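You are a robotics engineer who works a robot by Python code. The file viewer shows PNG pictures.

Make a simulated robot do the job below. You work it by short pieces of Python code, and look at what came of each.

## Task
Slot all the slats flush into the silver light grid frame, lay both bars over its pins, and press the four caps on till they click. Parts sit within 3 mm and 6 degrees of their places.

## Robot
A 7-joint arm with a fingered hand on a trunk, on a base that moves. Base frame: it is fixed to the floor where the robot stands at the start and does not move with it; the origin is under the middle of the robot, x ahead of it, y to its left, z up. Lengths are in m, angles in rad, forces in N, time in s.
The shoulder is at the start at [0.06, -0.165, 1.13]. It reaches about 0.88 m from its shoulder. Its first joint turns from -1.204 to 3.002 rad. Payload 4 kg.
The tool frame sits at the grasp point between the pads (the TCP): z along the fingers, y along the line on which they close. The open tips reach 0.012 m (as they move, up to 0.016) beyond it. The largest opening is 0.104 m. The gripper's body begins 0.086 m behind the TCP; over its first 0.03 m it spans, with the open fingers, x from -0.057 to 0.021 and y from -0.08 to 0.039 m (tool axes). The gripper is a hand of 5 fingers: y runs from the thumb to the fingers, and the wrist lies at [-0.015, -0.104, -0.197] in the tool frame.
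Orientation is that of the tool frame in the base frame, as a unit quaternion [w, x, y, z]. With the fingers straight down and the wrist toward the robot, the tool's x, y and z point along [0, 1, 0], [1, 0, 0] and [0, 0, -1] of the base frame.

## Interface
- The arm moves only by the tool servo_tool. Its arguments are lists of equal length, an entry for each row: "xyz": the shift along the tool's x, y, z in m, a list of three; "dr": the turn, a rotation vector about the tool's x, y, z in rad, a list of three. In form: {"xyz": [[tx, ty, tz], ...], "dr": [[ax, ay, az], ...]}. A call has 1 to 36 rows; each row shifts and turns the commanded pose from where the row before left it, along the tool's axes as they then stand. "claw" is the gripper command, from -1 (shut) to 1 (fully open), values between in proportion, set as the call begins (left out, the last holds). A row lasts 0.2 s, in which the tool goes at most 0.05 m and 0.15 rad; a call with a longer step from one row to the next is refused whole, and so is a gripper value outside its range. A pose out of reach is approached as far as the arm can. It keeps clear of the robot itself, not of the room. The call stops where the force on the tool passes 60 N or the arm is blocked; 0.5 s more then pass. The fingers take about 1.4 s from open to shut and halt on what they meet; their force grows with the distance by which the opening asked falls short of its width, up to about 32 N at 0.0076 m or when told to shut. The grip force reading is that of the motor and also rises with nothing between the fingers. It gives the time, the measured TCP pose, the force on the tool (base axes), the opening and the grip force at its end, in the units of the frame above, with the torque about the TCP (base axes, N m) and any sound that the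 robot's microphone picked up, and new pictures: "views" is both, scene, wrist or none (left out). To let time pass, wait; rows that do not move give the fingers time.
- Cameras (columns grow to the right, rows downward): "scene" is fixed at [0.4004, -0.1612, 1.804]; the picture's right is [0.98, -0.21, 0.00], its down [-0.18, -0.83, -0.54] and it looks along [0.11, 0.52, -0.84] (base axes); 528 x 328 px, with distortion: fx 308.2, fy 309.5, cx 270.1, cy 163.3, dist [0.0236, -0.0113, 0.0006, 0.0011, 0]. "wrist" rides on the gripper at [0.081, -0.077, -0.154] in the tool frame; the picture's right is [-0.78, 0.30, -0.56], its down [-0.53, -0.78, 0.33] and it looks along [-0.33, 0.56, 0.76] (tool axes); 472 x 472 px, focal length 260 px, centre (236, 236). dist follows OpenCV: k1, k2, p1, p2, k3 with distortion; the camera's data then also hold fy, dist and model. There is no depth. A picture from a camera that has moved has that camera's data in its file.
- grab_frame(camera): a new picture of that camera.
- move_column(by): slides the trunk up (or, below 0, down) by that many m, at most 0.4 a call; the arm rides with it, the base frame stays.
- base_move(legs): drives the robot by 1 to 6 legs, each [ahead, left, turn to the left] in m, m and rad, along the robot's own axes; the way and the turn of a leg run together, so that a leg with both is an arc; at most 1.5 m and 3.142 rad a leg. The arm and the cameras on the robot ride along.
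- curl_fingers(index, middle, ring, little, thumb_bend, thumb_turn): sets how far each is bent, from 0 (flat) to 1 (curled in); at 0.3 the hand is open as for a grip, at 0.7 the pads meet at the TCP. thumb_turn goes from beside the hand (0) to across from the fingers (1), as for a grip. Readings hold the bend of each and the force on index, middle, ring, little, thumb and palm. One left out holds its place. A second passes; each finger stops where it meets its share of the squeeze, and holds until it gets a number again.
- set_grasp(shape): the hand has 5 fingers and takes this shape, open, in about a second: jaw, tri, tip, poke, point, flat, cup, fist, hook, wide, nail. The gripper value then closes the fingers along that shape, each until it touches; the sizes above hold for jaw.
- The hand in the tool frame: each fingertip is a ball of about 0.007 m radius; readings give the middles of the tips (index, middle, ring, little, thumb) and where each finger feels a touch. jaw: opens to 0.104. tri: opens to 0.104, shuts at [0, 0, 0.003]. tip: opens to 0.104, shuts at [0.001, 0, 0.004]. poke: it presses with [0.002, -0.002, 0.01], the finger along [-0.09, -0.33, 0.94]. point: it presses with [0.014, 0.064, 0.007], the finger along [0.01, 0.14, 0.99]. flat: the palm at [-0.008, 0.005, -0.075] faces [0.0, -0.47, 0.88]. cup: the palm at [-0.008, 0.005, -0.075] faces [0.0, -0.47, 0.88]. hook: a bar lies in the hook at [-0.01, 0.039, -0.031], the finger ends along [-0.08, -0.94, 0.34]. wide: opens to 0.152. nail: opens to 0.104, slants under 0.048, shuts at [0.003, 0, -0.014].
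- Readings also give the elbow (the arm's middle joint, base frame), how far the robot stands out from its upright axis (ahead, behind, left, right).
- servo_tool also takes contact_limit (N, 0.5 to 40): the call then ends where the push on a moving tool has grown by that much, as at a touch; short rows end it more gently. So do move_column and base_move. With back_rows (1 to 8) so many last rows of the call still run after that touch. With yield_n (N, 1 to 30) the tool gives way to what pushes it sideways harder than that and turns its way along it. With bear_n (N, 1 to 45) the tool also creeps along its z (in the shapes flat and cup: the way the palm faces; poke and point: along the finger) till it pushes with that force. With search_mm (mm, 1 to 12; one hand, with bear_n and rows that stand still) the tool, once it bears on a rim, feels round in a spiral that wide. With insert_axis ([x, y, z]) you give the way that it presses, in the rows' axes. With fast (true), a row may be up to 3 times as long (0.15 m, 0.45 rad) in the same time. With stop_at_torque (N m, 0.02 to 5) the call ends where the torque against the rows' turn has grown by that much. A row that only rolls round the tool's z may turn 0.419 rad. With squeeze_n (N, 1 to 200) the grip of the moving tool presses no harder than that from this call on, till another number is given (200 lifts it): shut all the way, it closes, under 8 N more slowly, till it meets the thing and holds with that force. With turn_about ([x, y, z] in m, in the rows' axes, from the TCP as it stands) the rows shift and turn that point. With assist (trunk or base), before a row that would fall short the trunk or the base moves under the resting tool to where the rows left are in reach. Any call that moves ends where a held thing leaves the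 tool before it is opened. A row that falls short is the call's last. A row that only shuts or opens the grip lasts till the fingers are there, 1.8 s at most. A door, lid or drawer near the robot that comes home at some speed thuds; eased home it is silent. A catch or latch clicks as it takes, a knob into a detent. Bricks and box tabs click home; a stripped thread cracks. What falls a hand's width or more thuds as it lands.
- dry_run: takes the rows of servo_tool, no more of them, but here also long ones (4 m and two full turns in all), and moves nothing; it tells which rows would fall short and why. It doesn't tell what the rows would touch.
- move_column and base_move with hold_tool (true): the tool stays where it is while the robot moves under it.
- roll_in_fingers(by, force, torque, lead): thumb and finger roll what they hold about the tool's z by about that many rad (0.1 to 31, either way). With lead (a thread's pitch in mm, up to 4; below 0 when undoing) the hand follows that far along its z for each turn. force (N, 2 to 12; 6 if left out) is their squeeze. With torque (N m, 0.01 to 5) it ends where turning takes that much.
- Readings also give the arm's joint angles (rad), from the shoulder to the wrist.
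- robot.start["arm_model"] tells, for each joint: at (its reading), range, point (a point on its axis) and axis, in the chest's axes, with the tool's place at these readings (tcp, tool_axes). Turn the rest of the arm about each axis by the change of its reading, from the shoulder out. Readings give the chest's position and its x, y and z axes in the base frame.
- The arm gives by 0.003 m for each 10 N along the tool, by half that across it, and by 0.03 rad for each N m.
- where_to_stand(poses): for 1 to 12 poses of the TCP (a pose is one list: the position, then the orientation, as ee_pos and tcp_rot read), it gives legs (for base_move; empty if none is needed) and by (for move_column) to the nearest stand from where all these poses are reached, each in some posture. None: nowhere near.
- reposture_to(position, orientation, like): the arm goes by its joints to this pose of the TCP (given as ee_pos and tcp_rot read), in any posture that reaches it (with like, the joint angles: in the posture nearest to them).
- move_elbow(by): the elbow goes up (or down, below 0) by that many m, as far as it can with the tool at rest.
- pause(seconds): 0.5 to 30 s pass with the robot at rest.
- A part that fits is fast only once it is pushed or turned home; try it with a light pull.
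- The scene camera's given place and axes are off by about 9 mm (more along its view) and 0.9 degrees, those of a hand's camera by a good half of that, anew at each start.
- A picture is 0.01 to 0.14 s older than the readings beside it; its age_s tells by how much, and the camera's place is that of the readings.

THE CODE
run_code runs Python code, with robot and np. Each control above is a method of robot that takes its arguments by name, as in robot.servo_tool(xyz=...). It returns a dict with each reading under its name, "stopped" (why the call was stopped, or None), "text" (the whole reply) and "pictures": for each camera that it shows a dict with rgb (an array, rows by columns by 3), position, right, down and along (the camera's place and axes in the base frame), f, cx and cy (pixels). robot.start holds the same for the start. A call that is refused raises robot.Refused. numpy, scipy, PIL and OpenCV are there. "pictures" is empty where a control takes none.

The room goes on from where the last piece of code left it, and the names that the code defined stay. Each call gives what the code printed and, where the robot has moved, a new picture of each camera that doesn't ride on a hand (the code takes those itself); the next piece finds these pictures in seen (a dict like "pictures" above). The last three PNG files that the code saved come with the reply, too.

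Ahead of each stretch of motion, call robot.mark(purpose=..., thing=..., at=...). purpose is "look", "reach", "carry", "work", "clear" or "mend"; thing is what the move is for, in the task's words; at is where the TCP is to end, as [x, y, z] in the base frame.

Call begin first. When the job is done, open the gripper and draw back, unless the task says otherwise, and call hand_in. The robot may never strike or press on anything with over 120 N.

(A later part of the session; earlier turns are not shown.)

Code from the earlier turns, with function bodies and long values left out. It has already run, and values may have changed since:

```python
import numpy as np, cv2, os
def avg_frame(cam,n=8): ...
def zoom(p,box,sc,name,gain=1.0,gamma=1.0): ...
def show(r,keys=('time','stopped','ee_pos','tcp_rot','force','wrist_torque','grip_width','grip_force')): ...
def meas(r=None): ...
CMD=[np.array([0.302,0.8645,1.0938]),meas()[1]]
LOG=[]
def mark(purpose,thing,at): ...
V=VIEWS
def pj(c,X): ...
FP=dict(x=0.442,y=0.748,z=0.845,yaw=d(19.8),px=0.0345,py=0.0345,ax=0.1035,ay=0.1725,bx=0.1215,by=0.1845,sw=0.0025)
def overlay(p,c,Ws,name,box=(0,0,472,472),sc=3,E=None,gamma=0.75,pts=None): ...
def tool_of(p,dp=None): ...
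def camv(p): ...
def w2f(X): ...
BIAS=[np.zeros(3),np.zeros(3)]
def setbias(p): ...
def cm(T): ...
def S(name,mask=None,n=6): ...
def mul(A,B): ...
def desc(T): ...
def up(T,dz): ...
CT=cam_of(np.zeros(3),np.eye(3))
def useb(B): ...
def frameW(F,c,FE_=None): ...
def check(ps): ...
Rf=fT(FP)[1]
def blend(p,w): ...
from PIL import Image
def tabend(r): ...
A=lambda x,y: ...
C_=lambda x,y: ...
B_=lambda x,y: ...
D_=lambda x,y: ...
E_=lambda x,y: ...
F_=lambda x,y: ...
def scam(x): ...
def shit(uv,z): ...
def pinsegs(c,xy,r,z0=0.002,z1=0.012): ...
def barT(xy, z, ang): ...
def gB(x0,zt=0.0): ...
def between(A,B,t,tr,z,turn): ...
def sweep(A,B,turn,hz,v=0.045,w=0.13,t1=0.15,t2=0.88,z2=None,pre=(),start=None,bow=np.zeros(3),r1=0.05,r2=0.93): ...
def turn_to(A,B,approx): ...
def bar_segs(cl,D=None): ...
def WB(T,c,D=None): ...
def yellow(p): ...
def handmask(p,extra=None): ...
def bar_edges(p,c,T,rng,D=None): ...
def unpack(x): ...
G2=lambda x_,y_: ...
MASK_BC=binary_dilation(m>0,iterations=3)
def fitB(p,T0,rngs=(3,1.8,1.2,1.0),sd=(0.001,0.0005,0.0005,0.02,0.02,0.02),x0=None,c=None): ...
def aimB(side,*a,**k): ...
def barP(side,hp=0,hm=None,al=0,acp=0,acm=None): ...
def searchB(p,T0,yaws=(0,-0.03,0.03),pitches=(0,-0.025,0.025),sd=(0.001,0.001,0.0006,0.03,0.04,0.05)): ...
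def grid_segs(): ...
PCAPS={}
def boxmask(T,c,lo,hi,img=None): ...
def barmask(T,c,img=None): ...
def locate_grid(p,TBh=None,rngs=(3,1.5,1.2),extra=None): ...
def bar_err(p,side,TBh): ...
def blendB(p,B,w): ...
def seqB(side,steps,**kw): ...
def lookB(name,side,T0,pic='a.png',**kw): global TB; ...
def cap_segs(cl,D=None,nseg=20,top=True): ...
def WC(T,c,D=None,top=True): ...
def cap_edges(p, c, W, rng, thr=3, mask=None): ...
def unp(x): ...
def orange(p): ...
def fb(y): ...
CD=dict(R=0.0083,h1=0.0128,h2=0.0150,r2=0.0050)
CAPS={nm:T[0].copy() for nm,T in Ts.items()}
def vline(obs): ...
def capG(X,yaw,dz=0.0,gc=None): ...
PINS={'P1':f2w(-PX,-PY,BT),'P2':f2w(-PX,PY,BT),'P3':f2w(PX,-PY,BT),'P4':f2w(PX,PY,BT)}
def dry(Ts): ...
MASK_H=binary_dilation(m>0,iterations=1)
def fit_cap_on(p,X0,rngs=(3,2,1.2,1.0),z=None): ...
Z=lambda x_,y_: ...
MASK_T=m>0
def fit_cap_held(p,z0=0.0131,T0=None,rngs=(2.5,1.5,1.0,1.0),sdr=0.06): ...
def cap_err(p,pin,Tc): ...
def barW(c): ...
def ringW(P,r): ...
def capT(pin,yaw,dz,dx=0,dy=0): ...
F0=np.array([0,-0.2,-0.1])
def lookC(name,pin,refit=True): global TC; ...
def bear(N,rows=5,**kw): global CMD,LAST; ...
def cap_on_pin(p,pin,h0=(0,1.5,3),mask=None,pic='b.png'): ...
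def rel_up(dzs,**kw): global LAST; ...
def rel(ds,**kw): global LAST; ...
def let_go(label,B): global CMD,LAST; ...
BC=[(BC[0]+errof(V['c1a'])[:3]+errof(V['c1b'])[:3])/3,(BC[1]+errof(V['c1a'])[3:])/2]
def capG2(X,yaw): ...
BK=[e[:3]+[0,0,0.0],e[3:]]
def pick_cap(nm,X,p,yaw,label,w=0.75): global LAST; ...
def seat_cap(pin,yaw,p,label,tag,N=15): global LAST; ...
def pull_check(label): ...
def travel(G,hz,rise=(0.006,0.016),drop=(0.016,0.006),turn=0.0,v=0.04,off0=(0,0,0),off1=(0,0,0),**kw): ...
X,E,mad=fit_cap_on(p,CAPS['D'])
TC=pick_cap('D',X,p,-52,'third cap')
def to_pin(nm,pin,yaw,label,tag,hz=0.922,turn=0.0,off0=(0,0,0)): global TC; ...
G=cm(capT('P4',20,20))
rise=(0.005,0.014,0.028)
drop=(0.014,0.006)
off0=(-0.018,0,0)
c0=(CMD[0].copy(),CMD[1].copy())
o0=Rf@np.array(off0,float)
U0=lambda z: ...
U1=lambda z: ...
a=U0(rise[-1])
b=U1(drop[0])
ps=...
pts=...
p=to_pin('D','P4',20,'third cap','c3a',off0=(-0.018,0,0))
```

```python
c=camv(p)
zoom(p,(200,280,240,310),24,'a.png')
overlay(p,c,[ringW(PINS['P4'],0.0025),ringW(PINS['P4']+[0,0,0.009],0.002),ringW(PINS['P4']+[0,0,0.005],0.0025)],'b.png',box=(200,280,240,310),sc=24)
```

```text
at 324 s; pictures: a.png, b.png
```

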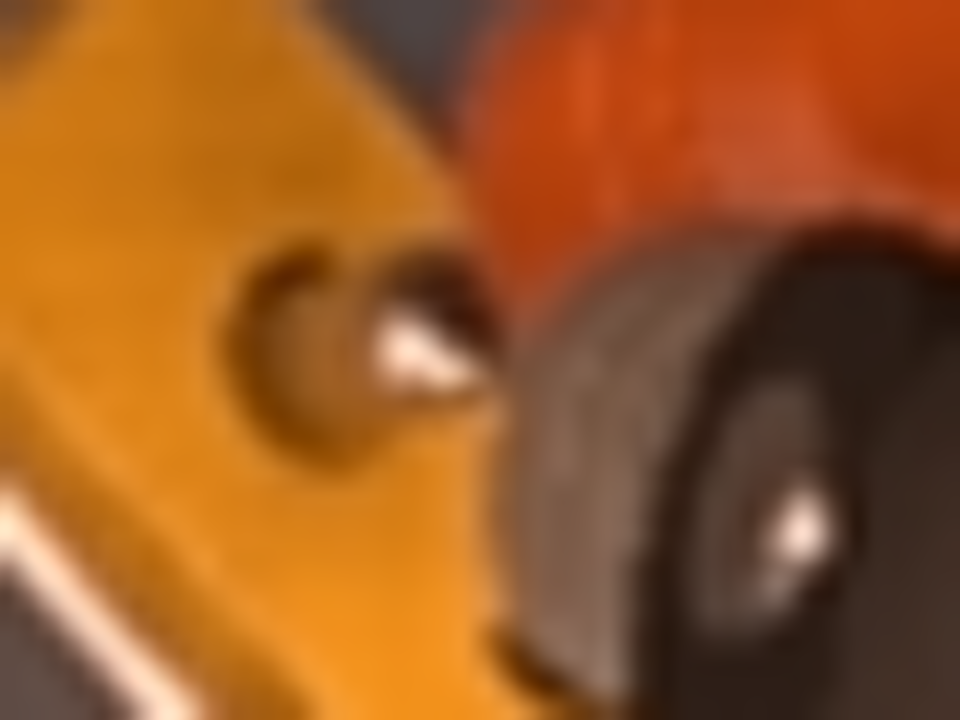

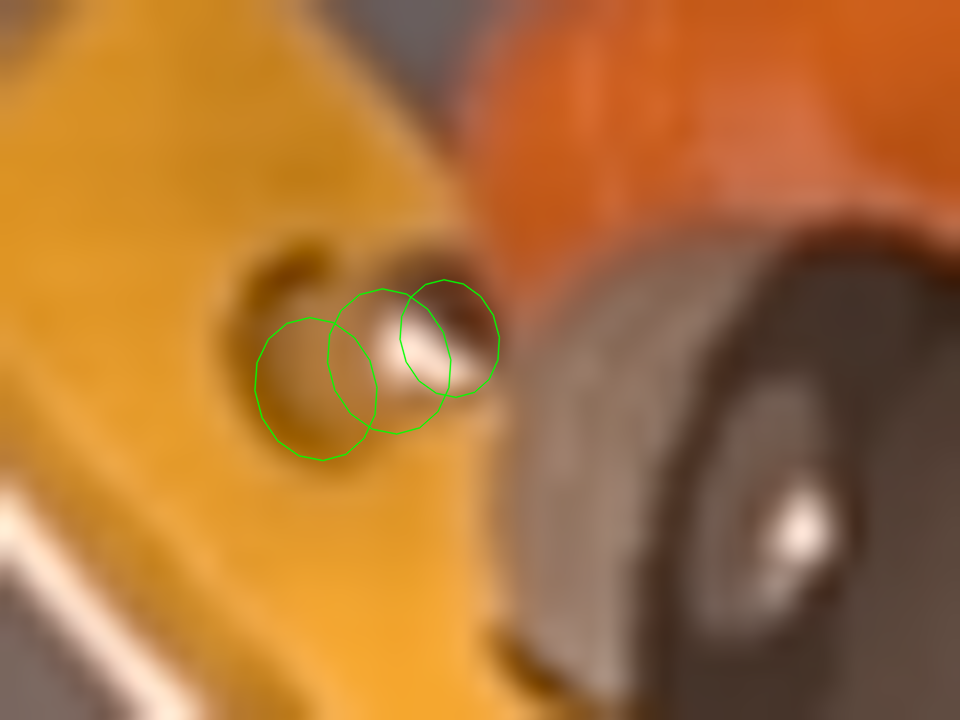

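```python
P0=PINS['P4']+[0,0,0.006]
u0=pj(c,np.array([P0]))[0]; J=np.array([(pj(c,np.array([P0+Rf[:,i]*1e-3]))[0]-u0) for i in (0,1)]).T
dxy=np.linalg.solve(J,np.array([-0.2,-0.85])); print(J,dxy)
PINS['P4']=PINS['P4']+Rf[:,:2]@dxy*0.7e-3
ok=seat_cap('P4',20,p,'third cap','c3'); print(ok)
```

```text
[[ 0.6801 -0.7797]
 [-0.8281 -0.8852]] [0.3893 0.5961]
t 325.6 stop stopped in row 5: the force on the tool changed by as much as was aske | ee [0.4833 0.938  0.8871] err [0.6 0.8 1.2] [ 1. -2. -6.] F [-1.5, 0.8, 0.4] T [0.0, -0.01, -0.01] w 0.01 gf 9.4 ff [4.8, 5.3, 0.1, 0.0, 9.3, 0.0] 
[-1.1  1.4  0.5] None
  cap pos [-3.05 -2.15 16.69] rot(roll,pitch,yaw) [15.  35.5  0.8] 15 mad 0.33 [ 0.22  0.26  0.39 33.5  29.87]
  {'n': (142, 385), 'mad': (0.1, 0.2), 'dp': array([-0. ,  0.2,  0.7,  0.3,  0.8, -2.6])}
  CAP underside x -0.65 y 0.61 height over bar 9.58 | lean x -12 y -2
  err [ -0.6   1.9   2.3   1.6  -0.9 -10.1]
CHECK
False
at 326 s; pictures: scene, b.png
```

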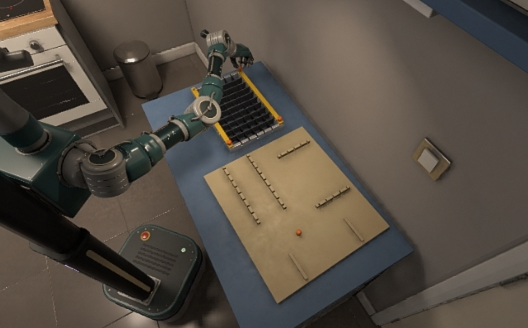

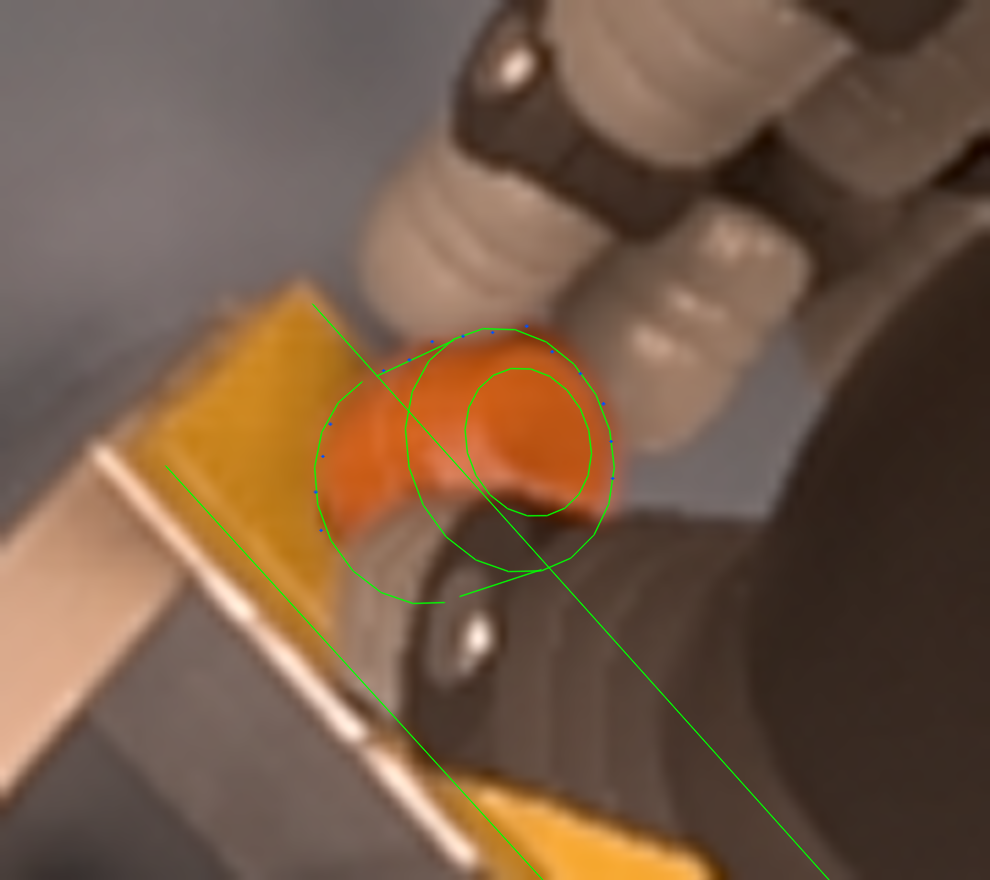

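```python
r=robot.pause(seconds=0.5); print(r['text'])
```

```text
time: 326.1
ee_pos: [0.4834, 0.938, 0.8872]
tcp_rot: [-0.009, 0.425, 0.905, 0.019]
force: [0.2, -0.6, -0.3]
mean force: [-1.05, -0.48, -0.2]
wrist_torque: [0.0, 0.01, -0.01]
grip_width: 0.01
grip_force: 8.9
shape: fingers
bend: [0.65, 0.66, 0.6, 0.6, 0.69, 1.0]
finger forces: [4.8, 5.2, 0.0, 0.1, 9.3, 0.1]
fingertips: [[0.0058, 0.0099, 0.0051], [-0.0115, 0.011, 0.0056], [-0.028, 0.0202, -0.0006], [-0.0431, 0.0227, -0.0123], [-0.0017, -0.0148, 0.0035]]
touch: [[0.0032, 0.0068, 0.0055], [-0.0075, 0.0069, 0.0045], -, -, [-0.0021, -0.0078, 0.0061]]
joint angles: [1.265, 0.311, -0.86, 0.761, 0.534, -1.183, 0.682]
elbow: [0.3135, 0.5496, 1.0385]
trunk travel left (down, up): [-0.622, 0.288]
robot x, y, heading: [-0.0973, 0.3526, 1.037]
stands out: [0.845, 0.24, 0.24, 0.333]
chest position: [-0.0938, 0.3536, 1.1265]
chest axes: [[0.5109, 0.8597, -0.0036], [-0.8597, 0.5109, 0.002], [0.0035, 0.0021, 1.0]]
at 326 s; pictures: scene
```

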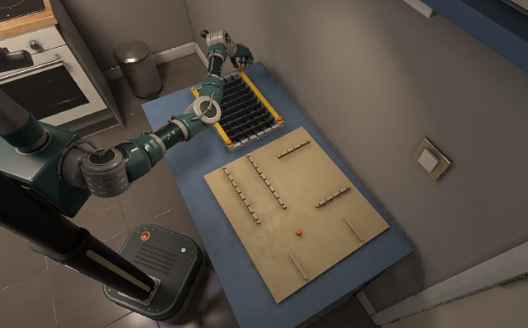

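```python
for k,q in V.items():
    if isinstance(q,dict) and 'ce' in q:
        tp,tR=tool_of(q); e=Rf@np.r_[q['ce'][:2],0]
        print(k,np.round(q['ce'],2),'in tool',np.round(tR.T@e,2),'TC',np.round(q['TC'][0]*1e3,2), 'yaw',np.round(np.degrees(np.arctan2(tR[1,1],tR[0,1])-FP['yaw']),0))
zoom(V['c3b'],(205,260,265,315),16,'a.png')
print(F0)
```

```text
c1b [-0.11 -0.14  2.46] in tool [-0.14 -0.11 -0.01] TC [-2.73 -0.27 13.09] yaw 0.0
c1c [ 0.67 -0.66 -0.42] in tool [-0.66  0.66  0.07] TC [-3.31 -0.19 13.05] yaw 0.0
c1d [-0.25 -0.43  0.34] in tool [-0.43 -0.25 -0.01] TC [-3.35  0.9  13.1 ] yaw 0.0
c1e [-0.89  0.14  1.3 ] in tool [ 0.14 -0.89 -0.07] TC [-2.83  1.53 13.15] yaw 0.0
c2a [ 0.58 -1.77 21.17] in tool [-1.77  0.58  0.07] TC [-3.98 -1.3  14.86] yaw -0.0
c2b [-0.59  0.48  2.7 ] in tool [ 0.48 -0.59 -0.07] TC [-4.24 -1.12 14.87] yaw 0.0
c2c [ 0.67 -0.25 -0.32] in tool [-0.25  0.66  0.08] TC [-5.49 -0.61 14.78] yaw 0.0
c2d [-0.33  0.32  0.9 ] in tool [ 0.32 -0.33 -0.04] TC [-3.94 -0.08 14.88] yaw 0.0
c2e [-2.15  1.17  2.29] in tool [ 1.18 -2.13 -0.23] TC [-3.98 -1.7  14.86] yaw 0.0
c3a [ 2.27  0.5  21.46] in tool [-0.3   2.3   0.12] TC [-3.07 -1.62 16.71] yaw 20.0
c3b [-0.65  0.61  9.58] in tool [ 0.79 -0.4   0.02] TC [-3.05 -2.15 16.69] yaw 20.0
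[ 0.  -0.2 -0.1]
at 326 s; pictures: a.png
```

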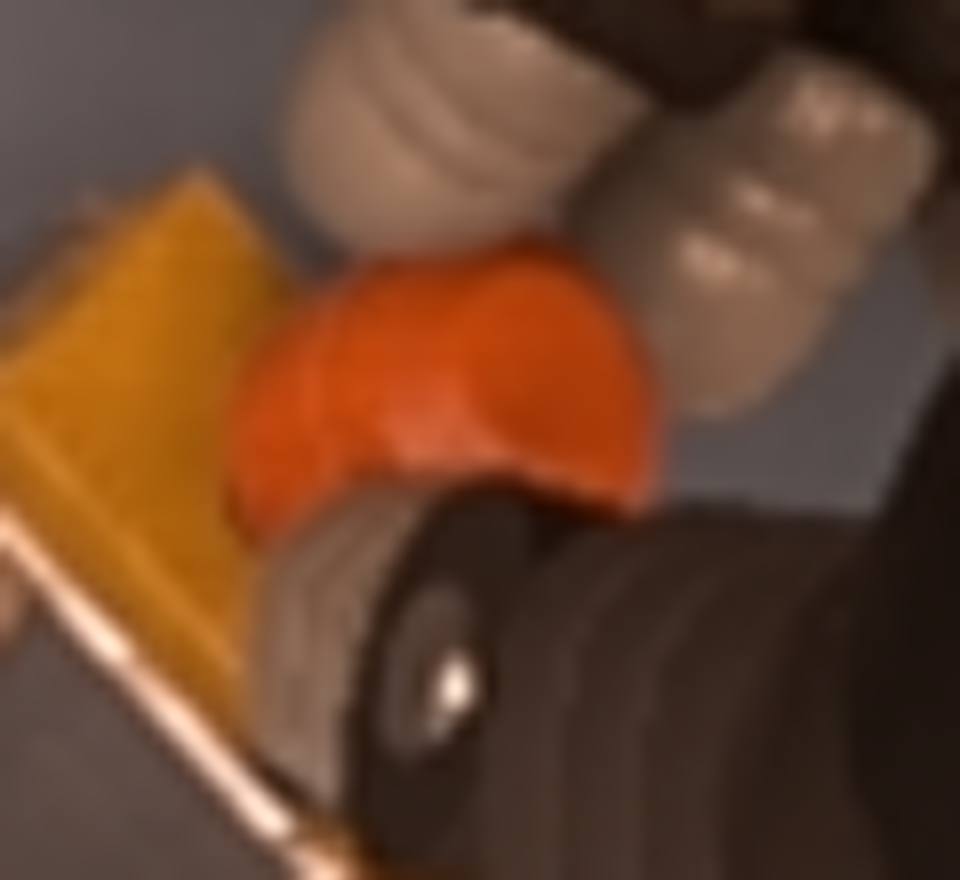

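```python
def circ(P):
    P=np.array(P)[:,:2]*1e3; A=np.c_[2*P,np.ones(3)]; s=np.linalg.solve(A,(P**2).sum(1)); return np.round(np.r_[s[:2],np.sqrt(s[2]+s[:2]@s[:2])],1)
for a,b,r_ in LOG[-22:]:
    t=r_.get('touch'); 
    if t and all(t[i] is not None for i in(0,1,4)):
        ft=np.array(r_['fingertips'])
        print(r_['time'],circ([t[0],t[1],t[4]]),np.round([t[i][2]*1e3 for i in(0,1,4)],1),'tips',circ(ft[[0,1,4]]),r_['grip_width'],r_['bend'],r_['force'])
for k in V:
    if k[0] in 'gc' and isinstance(V[k],dict) and 'TC' in V[k]: print(k,V[k].get('time'),desc(V[k]['TC']))
print(V['c3b'].keys())
```

```text
254.2 [-3.3  0.9 11.5] [3.9 4.5 3.9] tips [-3.   0.1 15.2] 0.0137 [0.65, 0.64, 0.59, 0.58, 0.66, 1.0] [1.2, -1.0, 3.8]
267.8 [-2.5  0.6 10.8] [4.3 4.  4.3] tips [-2.1 -0.6 15.1] 0.0145 [0.65, 0.66, 0.59, 0.58, 0.66, 1.0] [-0.1, 0.2, -0.1]
269.0 [-2.1  1.  10.7] [3.5 4.3 3.7] tips [-2.1 -0.6 15.1] 0.0145 [0.65, 0.66, 0.59, 0.58, 0.66, 1.0] [-1.2, 0.6, -0.7]
270.2 [-2.1  0.6 11. ] [3.9 4.2 3.2] tips [-2.1 -0.6 15.1] 0.0145 [0.65, 0.66, 0.59, 0.58, 0.66, 1.0] [0.3, 0.2, -0.2]
271.6 [-2.2  2.7 12. ] [4.9 9.6 3.8] tips [-1.4  1.6 15.6] 0.0154 [0.63, 0.64, 0.59, 0.58, 0.66, 1.0] [-3.0, -1.8, 3.6]
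287.1 [-2.9  0.8  8.7] [6.3 6.2 3.8] tips [-3.4  1.1 13.5] 0.0085 [0.65, 0.65, 0.6, 0.6, 0.69, 1.0] [0.0, -0.3, -0.1]
289.1 [-2.6  1.4  8.1] [5.1 5.7 4.7] tips [-3.2  1.2 13.6] 0.0082 [0.65, 0.65, 0.6, 0.6, 0.69, 1.0] [-1.8, 0.5, 1.6]
304.2 [-5.   0.7  8.4] [5.3 5.3 4.3] tips [-4.9  1.1 12.9] 0.0064 [0.68, 0.64, 0.6, 0.6, 0.69, 1.0] [1.0, 0.1, -0.1]
305.6 [-4.8  0.6  8.1] [4.4 5.9 3.8] tips [-4.9  1.1 12.9] 0.0064 [0.68, 0.64, 0.6, 0.6, 0.69, 1.0] [0.4, 2.3, 1.6]
324.0 [-2.6 -0.   8.4] [4.9 6.1 4.7] tips [-3.1  0.4 13.1] 0.0099 [0.65, 0.66, 0.6, 0.6, 0.69, 1.0] [-0.6, 0.0, -0.2]
325.6 [-2.9  0.4  8.8] [5.1 4.6 4.8] tips [-3.6 -0.7 14.2] 0.01 [0.65, 0.66, 0.6, 0.6, 0.69, 1.0] [-1.5, 0.8, 0.4]
c1a None pos [-2.41 -0.45 13.13] rot(roll,pitch,yaw) [ 67.5 -25.7   0. ]
c1b None pos [-2.73 -0.27 13.09] rot(roll,pitch,yaw) [35.5 64.3  2.9]
c1c None pos [-3.31 -0.19 13.05] rot(roll,pitch,yaw) [72.8 -7.1  0.4]
c1d None pos [-3.35  0.9  13.1 ] rot(roll,pitch,yaw) [72.2 -0.1  0.6]
c1e None pos [-2.83  1.53 13.15] rot(roll,pitch,yaw) [55.1 -9.9  0.1]
gB None pos [-3.28 -1.44 14.87] rot(roll,pitch,yaw) [ 92.7 -10.4  -0.4]
c2a None pos [-3.98 -1.3  14.86] rot(roll,pitch,yaw) [119.  -13.4  -0.4]
c2b None pos [-4.24 -1.12 14.87] rot(roll,pitch,yaw) [122.4   3.3   0.9]
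c2c None pos [-5.49 -0.61 14.78] rot(roll,pitch,yaw) [100.3  38.3   2.6]
c2d None pos [-3.94 -0.08 14.88] rot(roll,pitch,yaw) [103.6 -19.7  -0.4]
c2e None pos [-3.98 -1.7  14.86] rot(roll,pitch,yaw) [ 60.5 -53.9  -2.5]
gD None pos [-1.53 -0.58 16.65] rot(roll,pitch,yaw) [ 49.6 -10.1  -0.4]
c3a None pos [-3.07 -1.62 16.71] rot(roll,pitch,yaw) [25.7 33.4  0.6]
c3b None pos [-3.05 -2.15 16.69] rot(roll,pitch,yaw) [15.  35.5  0.8]
dict_keys(['position', 'right', 'down', 'along', 'f', 'cx', 'cy', 'age_s', 'rgb', 'r', 'cmd', 'mask', 'prior', 'dp', 'TC', 'g', 'E', 'fmask', 'ce'])
at 326 s; pictures: none, as the robot has not moved
```

```python
ims=[]
for k in ('c1b','c2b','c3a','c3b'):
    q=V[k]; 
    a=zoom(q,(212,265,256,305),11,'t.png',gamma=0.75).copy()
    overlay(q,CT,[WC(q['TC'],CT)],'t.png',box=(212,265,256,305),sc=11); b=np.array(Image.open('t.png'))
    ims.append(np.vstack([a,b]))
Image.fromarray(np.hstack(ims)).save('a.png')
```

```text
at 326 s; pictures: t.png, a.png
```

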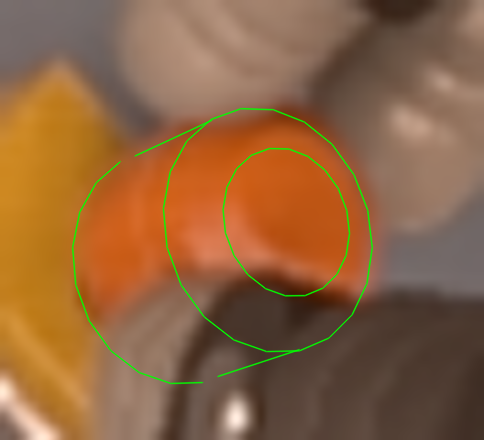

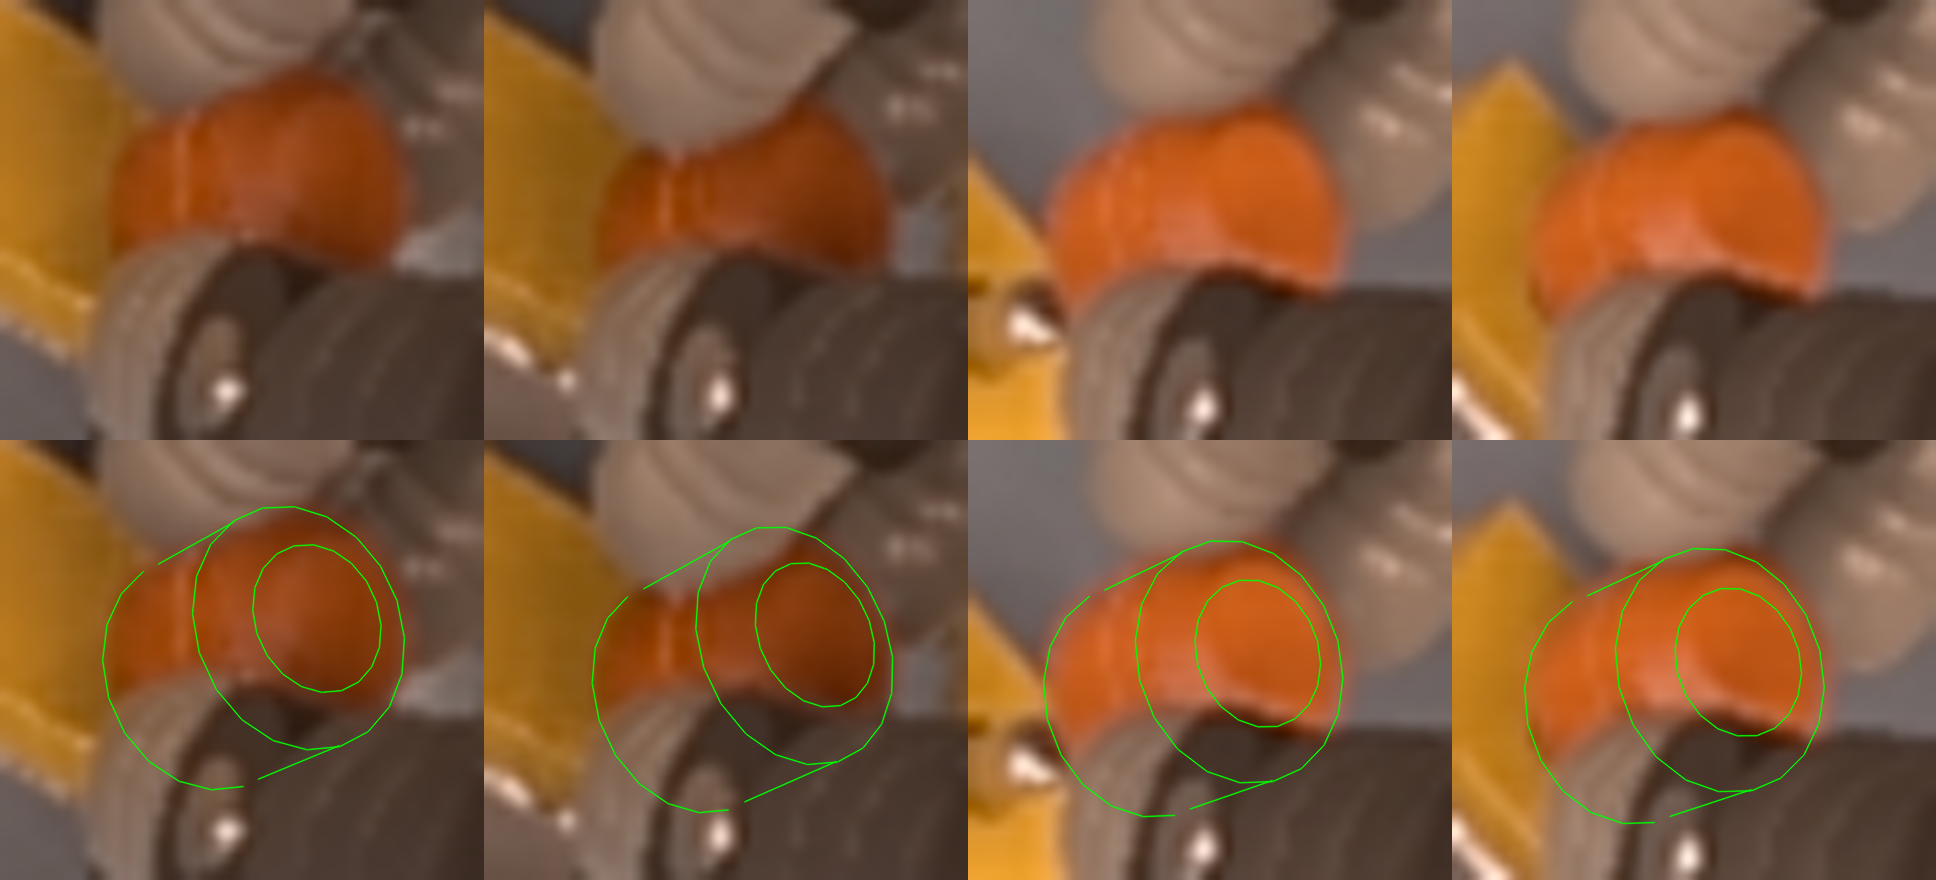

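```python
print(CD)
mark('work','third cap',capT('P4',20,2)[0]); m0=meas()[0]
LAST=robot.servo_tool(xyz=[[0,0,0]]*3,dr=[[0,0,0]]*3,bear_n=5,search_mm=2)
print(LAST['text']); print('moved',Rf.T@(meas()[0]-m0)*1e3)
q=lookC('c3c','P4')
```

```text
{'R': 0.0083, 'h1': 0.0128, 'h2': 0.015, 'r2': 0.005}
time: 343.6
ee_pos: [0.4821, 0.9372, 0.88]
tcp_rot: [-0.008, 0.424, 0.905, 0.019]
force: [-0.9, -1.2, 5.8]
mean force: [-0.71, -0.48, 3.35]
wrist_torque: [0.03, -0.01, 0.01]
grip_width: 0.01
grip_force: 10.3
shape: fingers
bend: [0.66, 0.67, 0.6, 0.6, 0.69, 1.0]
finger forces: [5.1, 6.5, 0.0, 0.0, 9.3, 0.0]
fingertips: [[0.0059, 0.0095, 0.0055], [-0.0111, 0.0097, 0.0047], [-0.028, 0.0202, -0.0006], [-0.0431, 0.0227, -0.0123], [-0.003, -0.0145, 0.0042]]
touch: [[0.0027, 0.0059, 0.005], [-0.0085, 0.0061, 0.0064], -, -, [-0.0032, -0.0091, 0.0038]]
joint angles: [1.246, 0.302, -0.836, 0.756, 0.511, -1.173, 0.672]
elbow: [0.311, 0.546, 1.0345]
joints allow a turn about the tool's z of: [0.524, -0.873]
the tool went since the first touch: [-0.0002, -0.0005, -0.0011]
trunk travel left (down, up): [-0.622, 0.288]
robot x, y, heading: [-0.0973, 0.3526, 1.037]
stands out: [0.844, 0.24, 0.24, 0.33]
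chest position: [-0.0935, 0.3542, 1.1279]
chest axes: [[0.5109, 0.8596, -0.0028], [-0.8596, 0.5109, 0.0018], [0.0029, 0.0015, 1.0]]
moved [-1.3994 -0.3487 -7.1   ]
  cap pos [-3.42 -1.27 16.65] rot(roll,pitch,yaw) [21.4 -9.2  0.1] 19 mad 0.24 [ 0.2   0.25  0.39 28.56 15.71]
  {'n': (147, 378), 'mad': (0.1, 0.22), 'dp': array([-0.3,  0.9,  0.7,  0.6,  1. , -2.9])}
  CAP underside x -0.36 y -0.31 height over bar 1.47 | lean x 10 y -41
  err [-1.   0.8 -5.8  0.8 -1.2 -8. ]
at 344 s; pictures: scene, b.png
```

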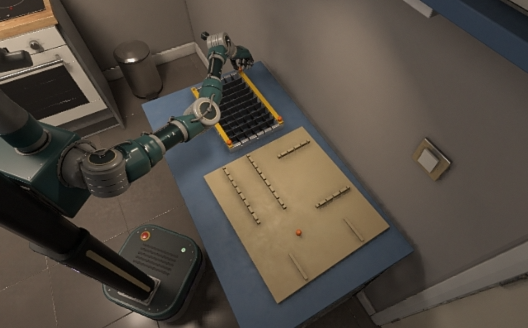

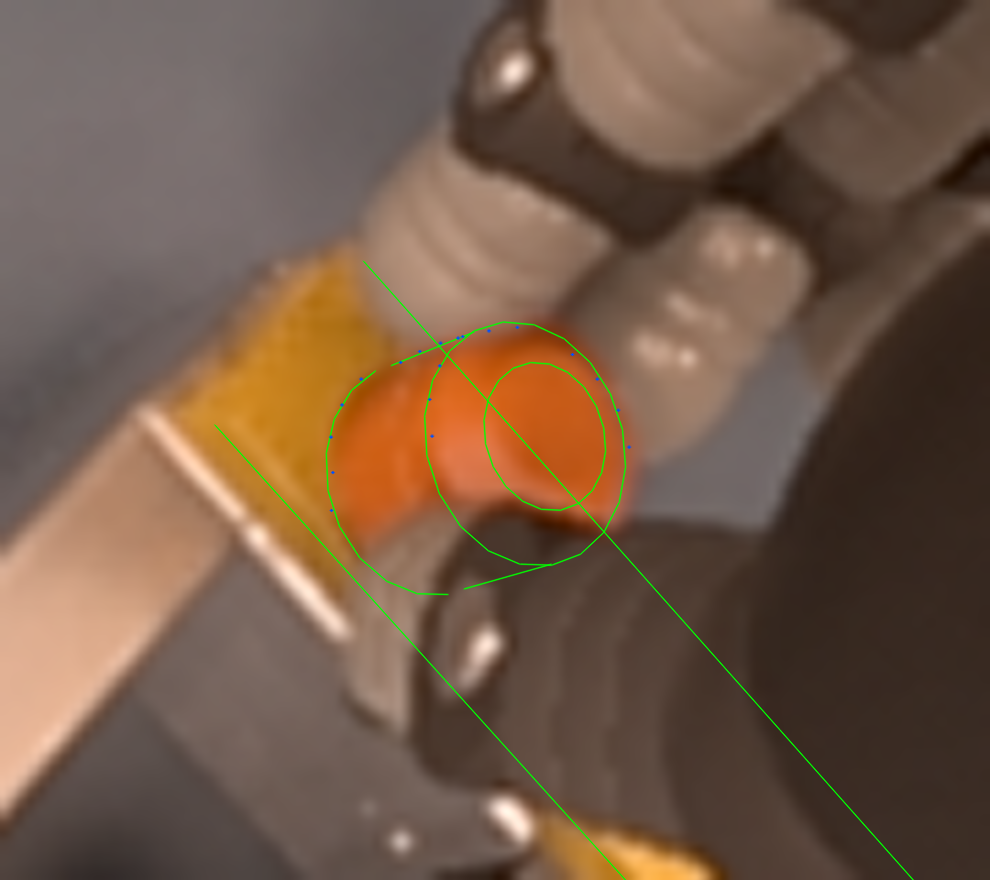

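```python
mark('work','third cap',capT('P4',20,0)[0]); m0=meas()[0]
LAST=robot.servo_tool(xyz=[[0,0,0]]*5,dr=[[0,0,0]]*5,bear_n=15); show(LAST,('time','force','mean force','finger forces','touch')); print('moved',(meas()[0]-m0)*1e3,'HEARD',LAST.get('heard'),LAST['stopped'])
q=lookC('c3d','P4')
```

```text
time 344.8 | force [-0.5, -0.8, 14.2] | mean force [-0.46, -0.17, 10.43] | finger forces [5.6, 7.8, 0.1, 0.0, 11.4, 0.0] | touch [[0.0028, 0.005, 0.0051], [-0.0074, 0.0054, 0.0053], None, None, [-0.0034, -0.0088, 0.004]]
moved [-0.8  0.9 -3.6] HEARD snap None
  cap pos [-4.22 -0.71 16.66] rot(roll,pitch,yaw) [ 2.1 16.9  0.8] 15 mad 0.21 [ 0.19  0.26  0.39 31.61 16.01]
  {'n': (146, 367), 'mad': (0.1, 0.23), 'dp': array([ 0.3,  0.5,  0.9,  0.8,  1.2, -2.9])}
  CAP underside x 0.75 y -0.25 height over bar -1.05 | lean x -23 y -27
  err [-1.   1.4 -8.3  6.5 -5.  -6.4]
at 345 s; pictures: scene, b.png
```

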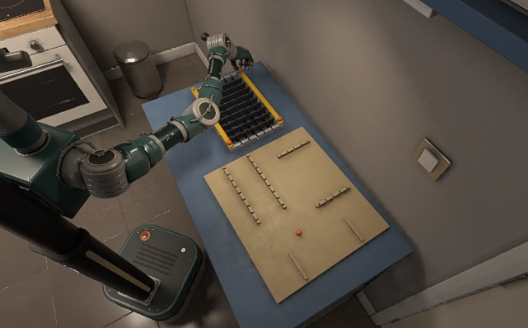

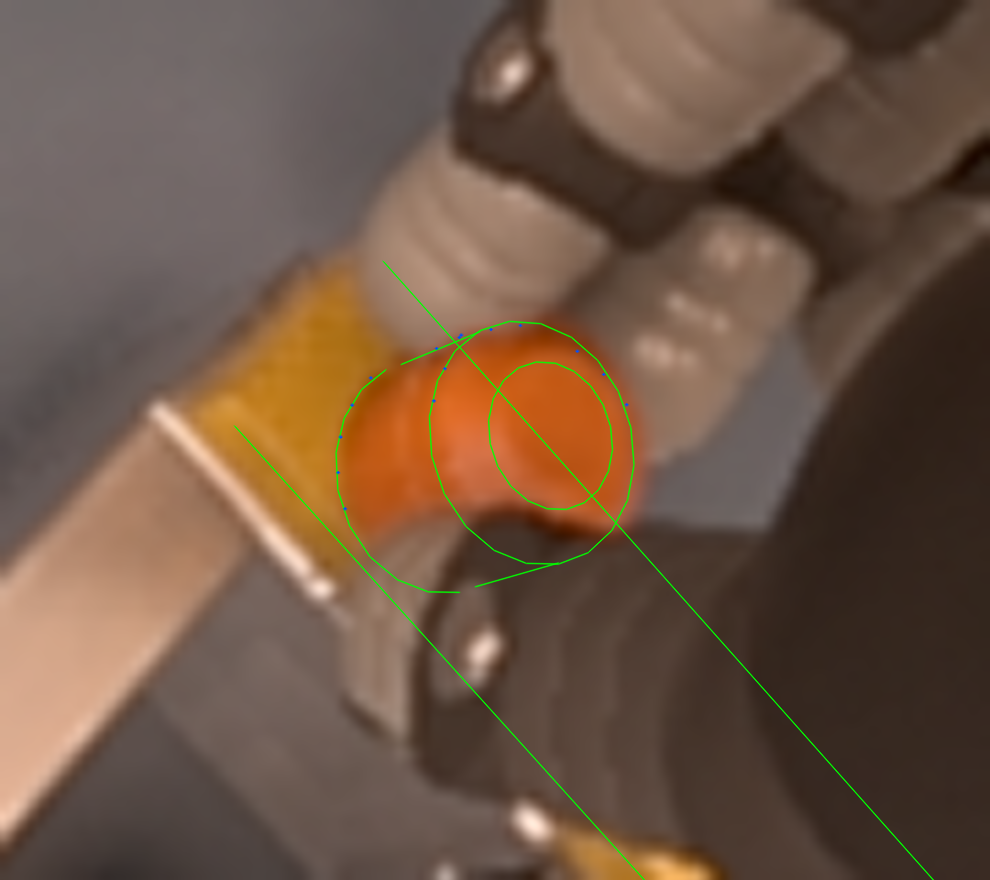

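```python
def pull_check(label,k=1.42):
    F=np.array(LAST['force']); tot=(F[2]+3.2)/k; lat=F[:2]/2.2
    mark('work',label,meas()[0]+[0,0,0.002])
    r=rel([(*(lat*0.4),tot*0.4),(*(lat*0.4),tot*0.35),(*(lat*0.2),tot*0.25),(0,0,0),(0,0,0),(0,0,0)]); return r
r=pull_check('third cap')
q=lookC('c3e','P4'); x=cap_on_pin(q,'P4',pic='c.png')
```

```text
t 346.1 None moved [0.  0.4 3.6] F [1.3, 0.9, -1.4] [-0.02, 1.07, -0.68] ff [5.0, 6.0, 0.1, 0.1, 7.9, 0.0] None
  cap pos [-3.41 -0.77 16.74] rot(roll,pitch,yaw) [-0.2  4.6  0.7] 17 mad 0.15 [ 0.19  0.26  0.39 28.32 14.28]
  {'n': (146, 383), 'mad': (0.09, 0.23), 'dp': array([ 0.3,  0.3,  0.9,  0.3,  0.8, -1.7])}
  CAP underside x -0.24 y 0.22 height over bar 0.93 | lean x -14 y -31
  err [-1.4  1.1 -6.3 -2.9 -1.5 -7.2]
  on pin P4 [-0.   -0.07  0.41 14.29 -0.47] inliers 13 18 sd 0.42
at 346 s; pictures: scene, b.png, c.png
```

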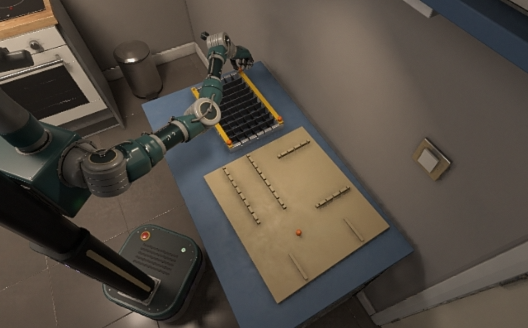

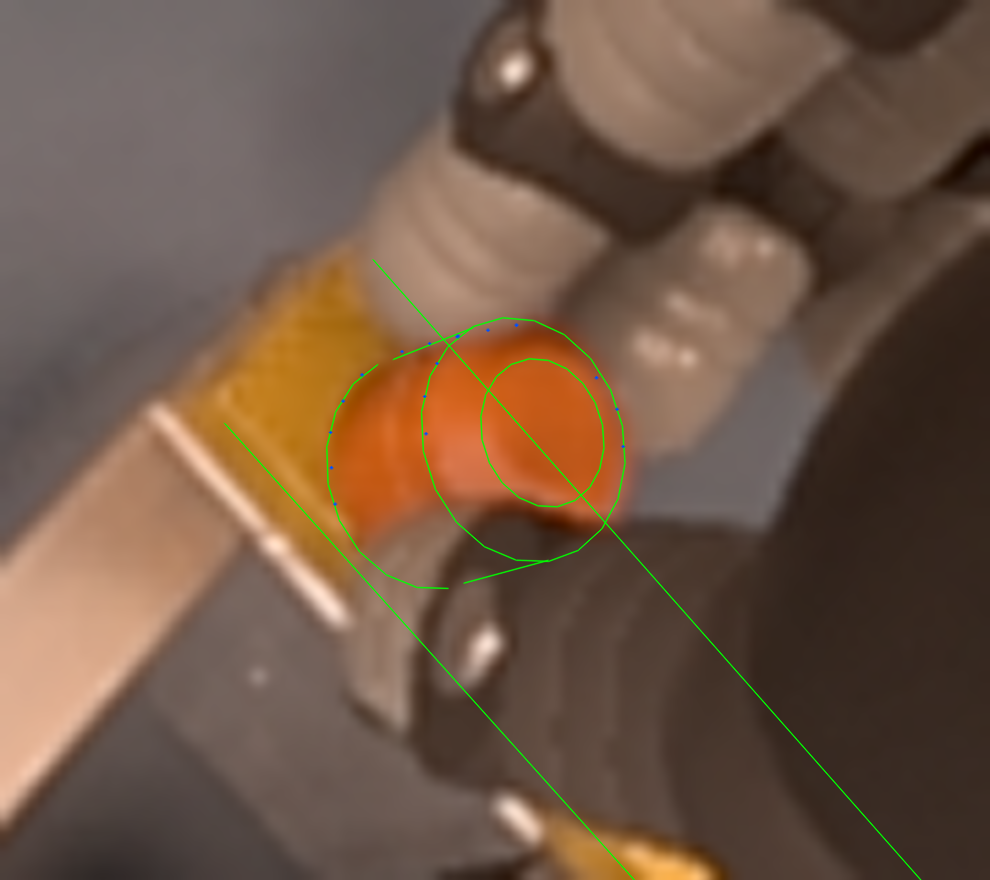

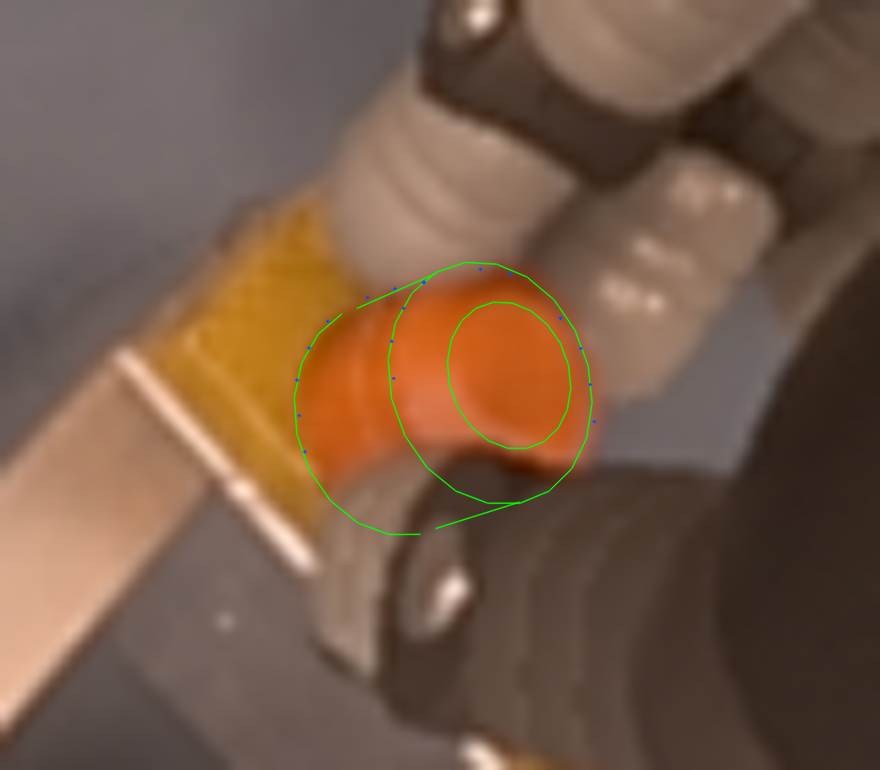

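```python
r=rel([(0,0.2,1.0),(0,0.2,1.0),(0,0,0),(0,0,0),(0,0,0)])
q=lookC('c3f','P4'); x=cap_on_pin(q,'P4',pic='c.png')
```

```text
t 347.2 None moved [ 1.3 -0.4  0. ] F [-1.5, -1.1, -6.3] [-1.07, -0.94, -5.51] ff [4.1, 4.3, 0.1, 0.0, 8.5, 0.1] None
  cap pos [-3.11 -1.56 16.7 ] rot(roll,pitch,yaw) [5.3 2.7 0.6] 14 mad 0.18 [ 0.2   0.25  0.39 33.41 21.78]
  {'n': (145, 367), 'mad': (0.1, 0.21), 'dp': array([ 0.2,  0.3,  1.4, -0.2,  0.7, -2.6])}
  CAP underside x -0.83 y 0.38 height over bar 1.57 | lean x -6 y -31
  err [-1.2  1.3 -5.7 -4.2  1.  -6.9]
  on pin P4 [-0.02 -0.02  0.38  7.43 -0.57] inliers 11 14 sd 0.43
at 347 s; pictures: scene, b.png, c.png
```

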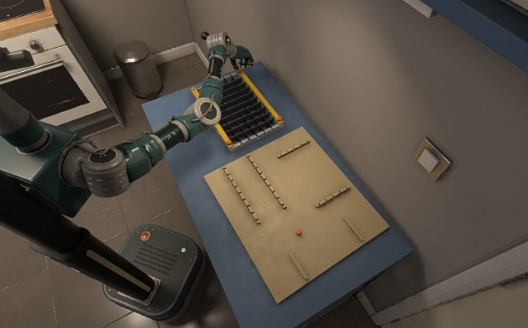

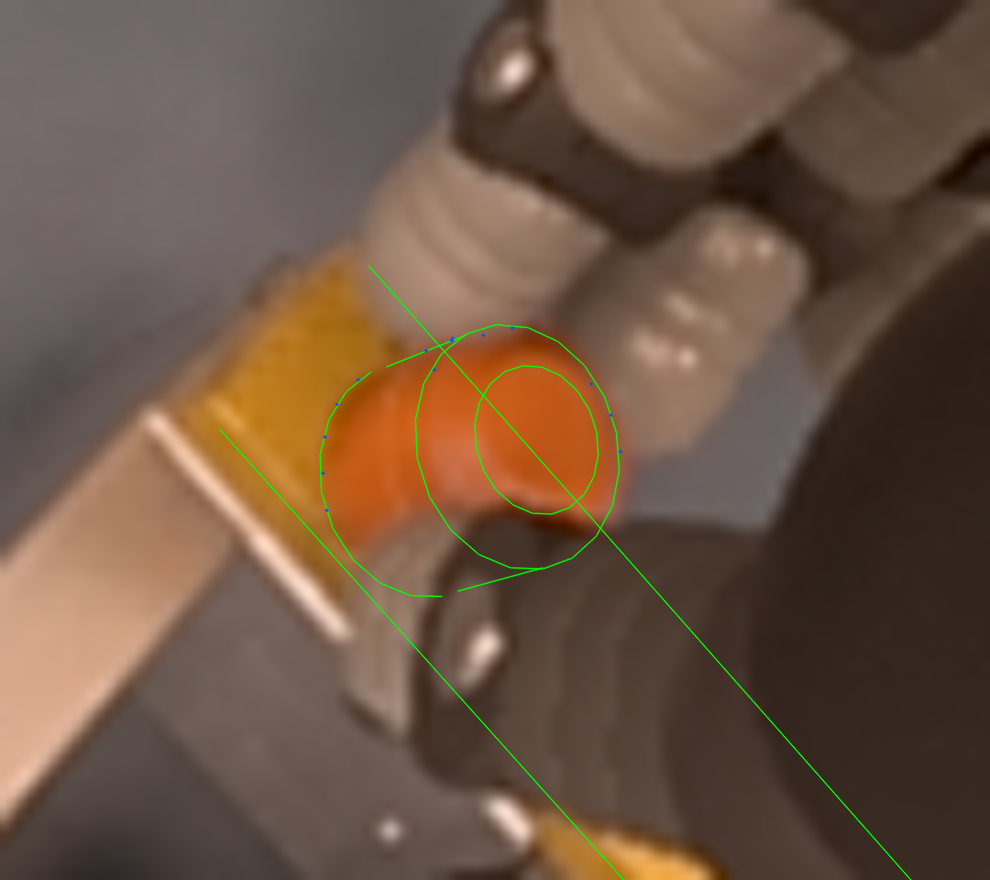

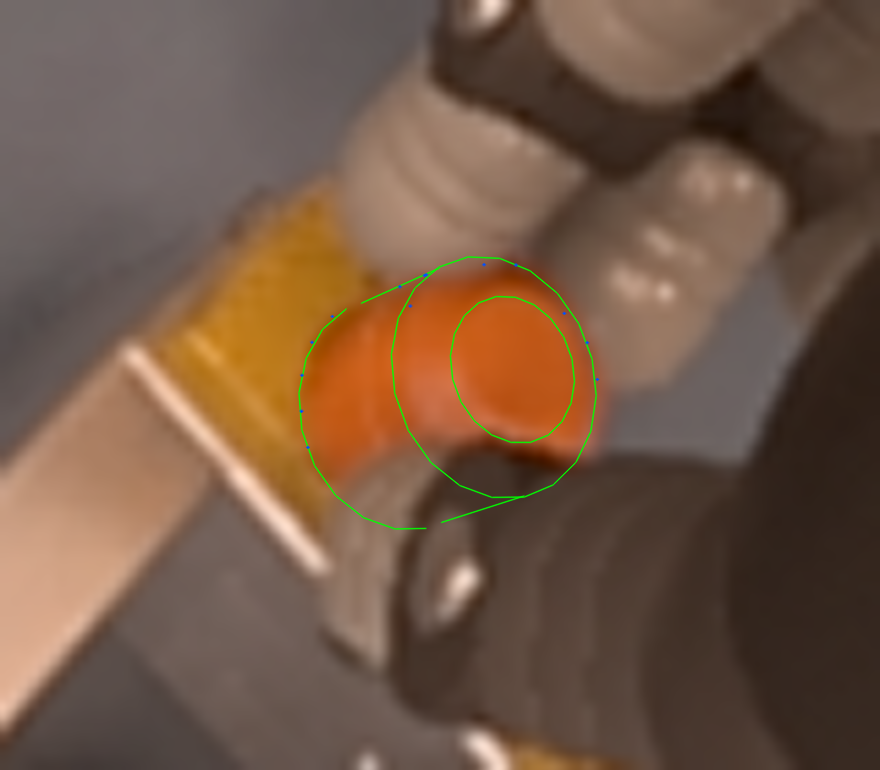

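```python
p=let_go('third cap',BC); PCAPS['P4']=(PINS['P4']+[0,0,0.015],Rf)
x=cap_on_pin(p,'P4',mask=MASK_H,pic='c.png')
print(w2f(meas()[0]))
useb(BK); Tg=capG2(CAPS['C'],-35); G=cm(up(Tg,0.024))
def plan(G,hz,rise,drop,turn=0.0,v=0.04,off0=(0,0,0),off1=(0,0,0)):
    c0=(CMD[0].copy(),CMD[1].copy()); o0=Rf@np.array(off0,float); o1=Rf@np.array(off1,float)
    U0=lambda z:(c0[0]+[0,0,z]+o0*(z/rise[-1])**2,c0[1]); U1=lambda z:(G[0]+[0,0,z]+o1*z/drop[0],G[1]); a=U0(rise[-1]); b=U1(drop[0])
    return sweep(a,b,turn_to(a,b,turn),hz,v=v,pre=[U0(z) for z in rise],t1=0.14,t2=0.86,r1=0.08,r2=0.9)+[U1(z) for z in drop[1:]]+[G]
ps=plan(G,0.918,(0.008,0.020),(0.022,0.012,0.004)); print(len(ps),check(ps))
for q_ in ps: print(np.round(w2f(q_[0]),3), round(np.degrees(np.arctan2(q_[1][1,1],q_[1][0,1])-FP['yaw'])))
print(BK,BC)
s=avg_frame('scene',4); zoom(s,(265,205,335,260),12,'a.png')
```

```text
time 349.0 | force [-0.2, 0.4, 0.0] | finger forces [0.0, 0.0, 0.0, 0.0, 0.0, 0.0] | grip_width 0.0238
{'n': (145, 382), 'mad': (0.09, 0.23), 'dp': array([-0.2,  1.1,  1.1,  0.2,  0.7, -2.4])}
  on pin P4 [0.08 0.07 0.65 9.45 6.29] inliers 25 30 sd 0.40
[0.1119 0.166  0.0275]
26 every row is in reach
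fingertips at the last pose, as now bent (base frame): [[0.58, 0.177, 0.864], [0.577, 0.16, 0.864], [0.574, 0.143, 0.868], [0.571, 0.129, 0.88], [0.541, 0.181, 0.862]]
[0.112 0.167 0.035] 20
[0.112 0.167 0.047] 20
[0.106 0.145 0.052] 20
[0.097 0.108 0.06 ] 20
[0.088 0.07  0.064] 17
[0.079 0.033 0.064] 13
[ 0.07  -0.005  0.064] 10
[ 0.06  -0.043  0.064] 7
[ 0.051 -0.08   0.064] 3
[ 0.042 -0.118  0.064] 0
[ 0.032 -0.156  0.064] -4
[ 0.023 -0.194  0.064] -7
[ 0.014 -0.232  0.064] -10
[ 0.004 -0.27   0.064] -14
[-0.005 -0.308  0.064] -17
[-0.014 -0.346  0.064] -21
[-0.024 -0.384  0.064] -24
[-0.033 -0.421  0.064] -27
[-0.042 -0.459  0.064] -31
[-0.051 -0.496  0.062] -34
[-0.06  -0.532  0.052] -35
[-0.067 -0.561  0.041] -35
[-0.071 -0.576  0.036] -35
[-0.071 -0.576  0.026] -35
[-0.071 -0.576  0.018] -35
[-0.071 -0.576  0.014] -35
[array([-0.0012, -0.0005, -0.0005]), array([-0.0005,  0.0014, -0.0011])] [array([-0.0009,  0.0001,  0.0007]), array([ 0.0007,  0.0004, -0.0056])]
at 349 s; pictures: scene, c.png, a.png
```

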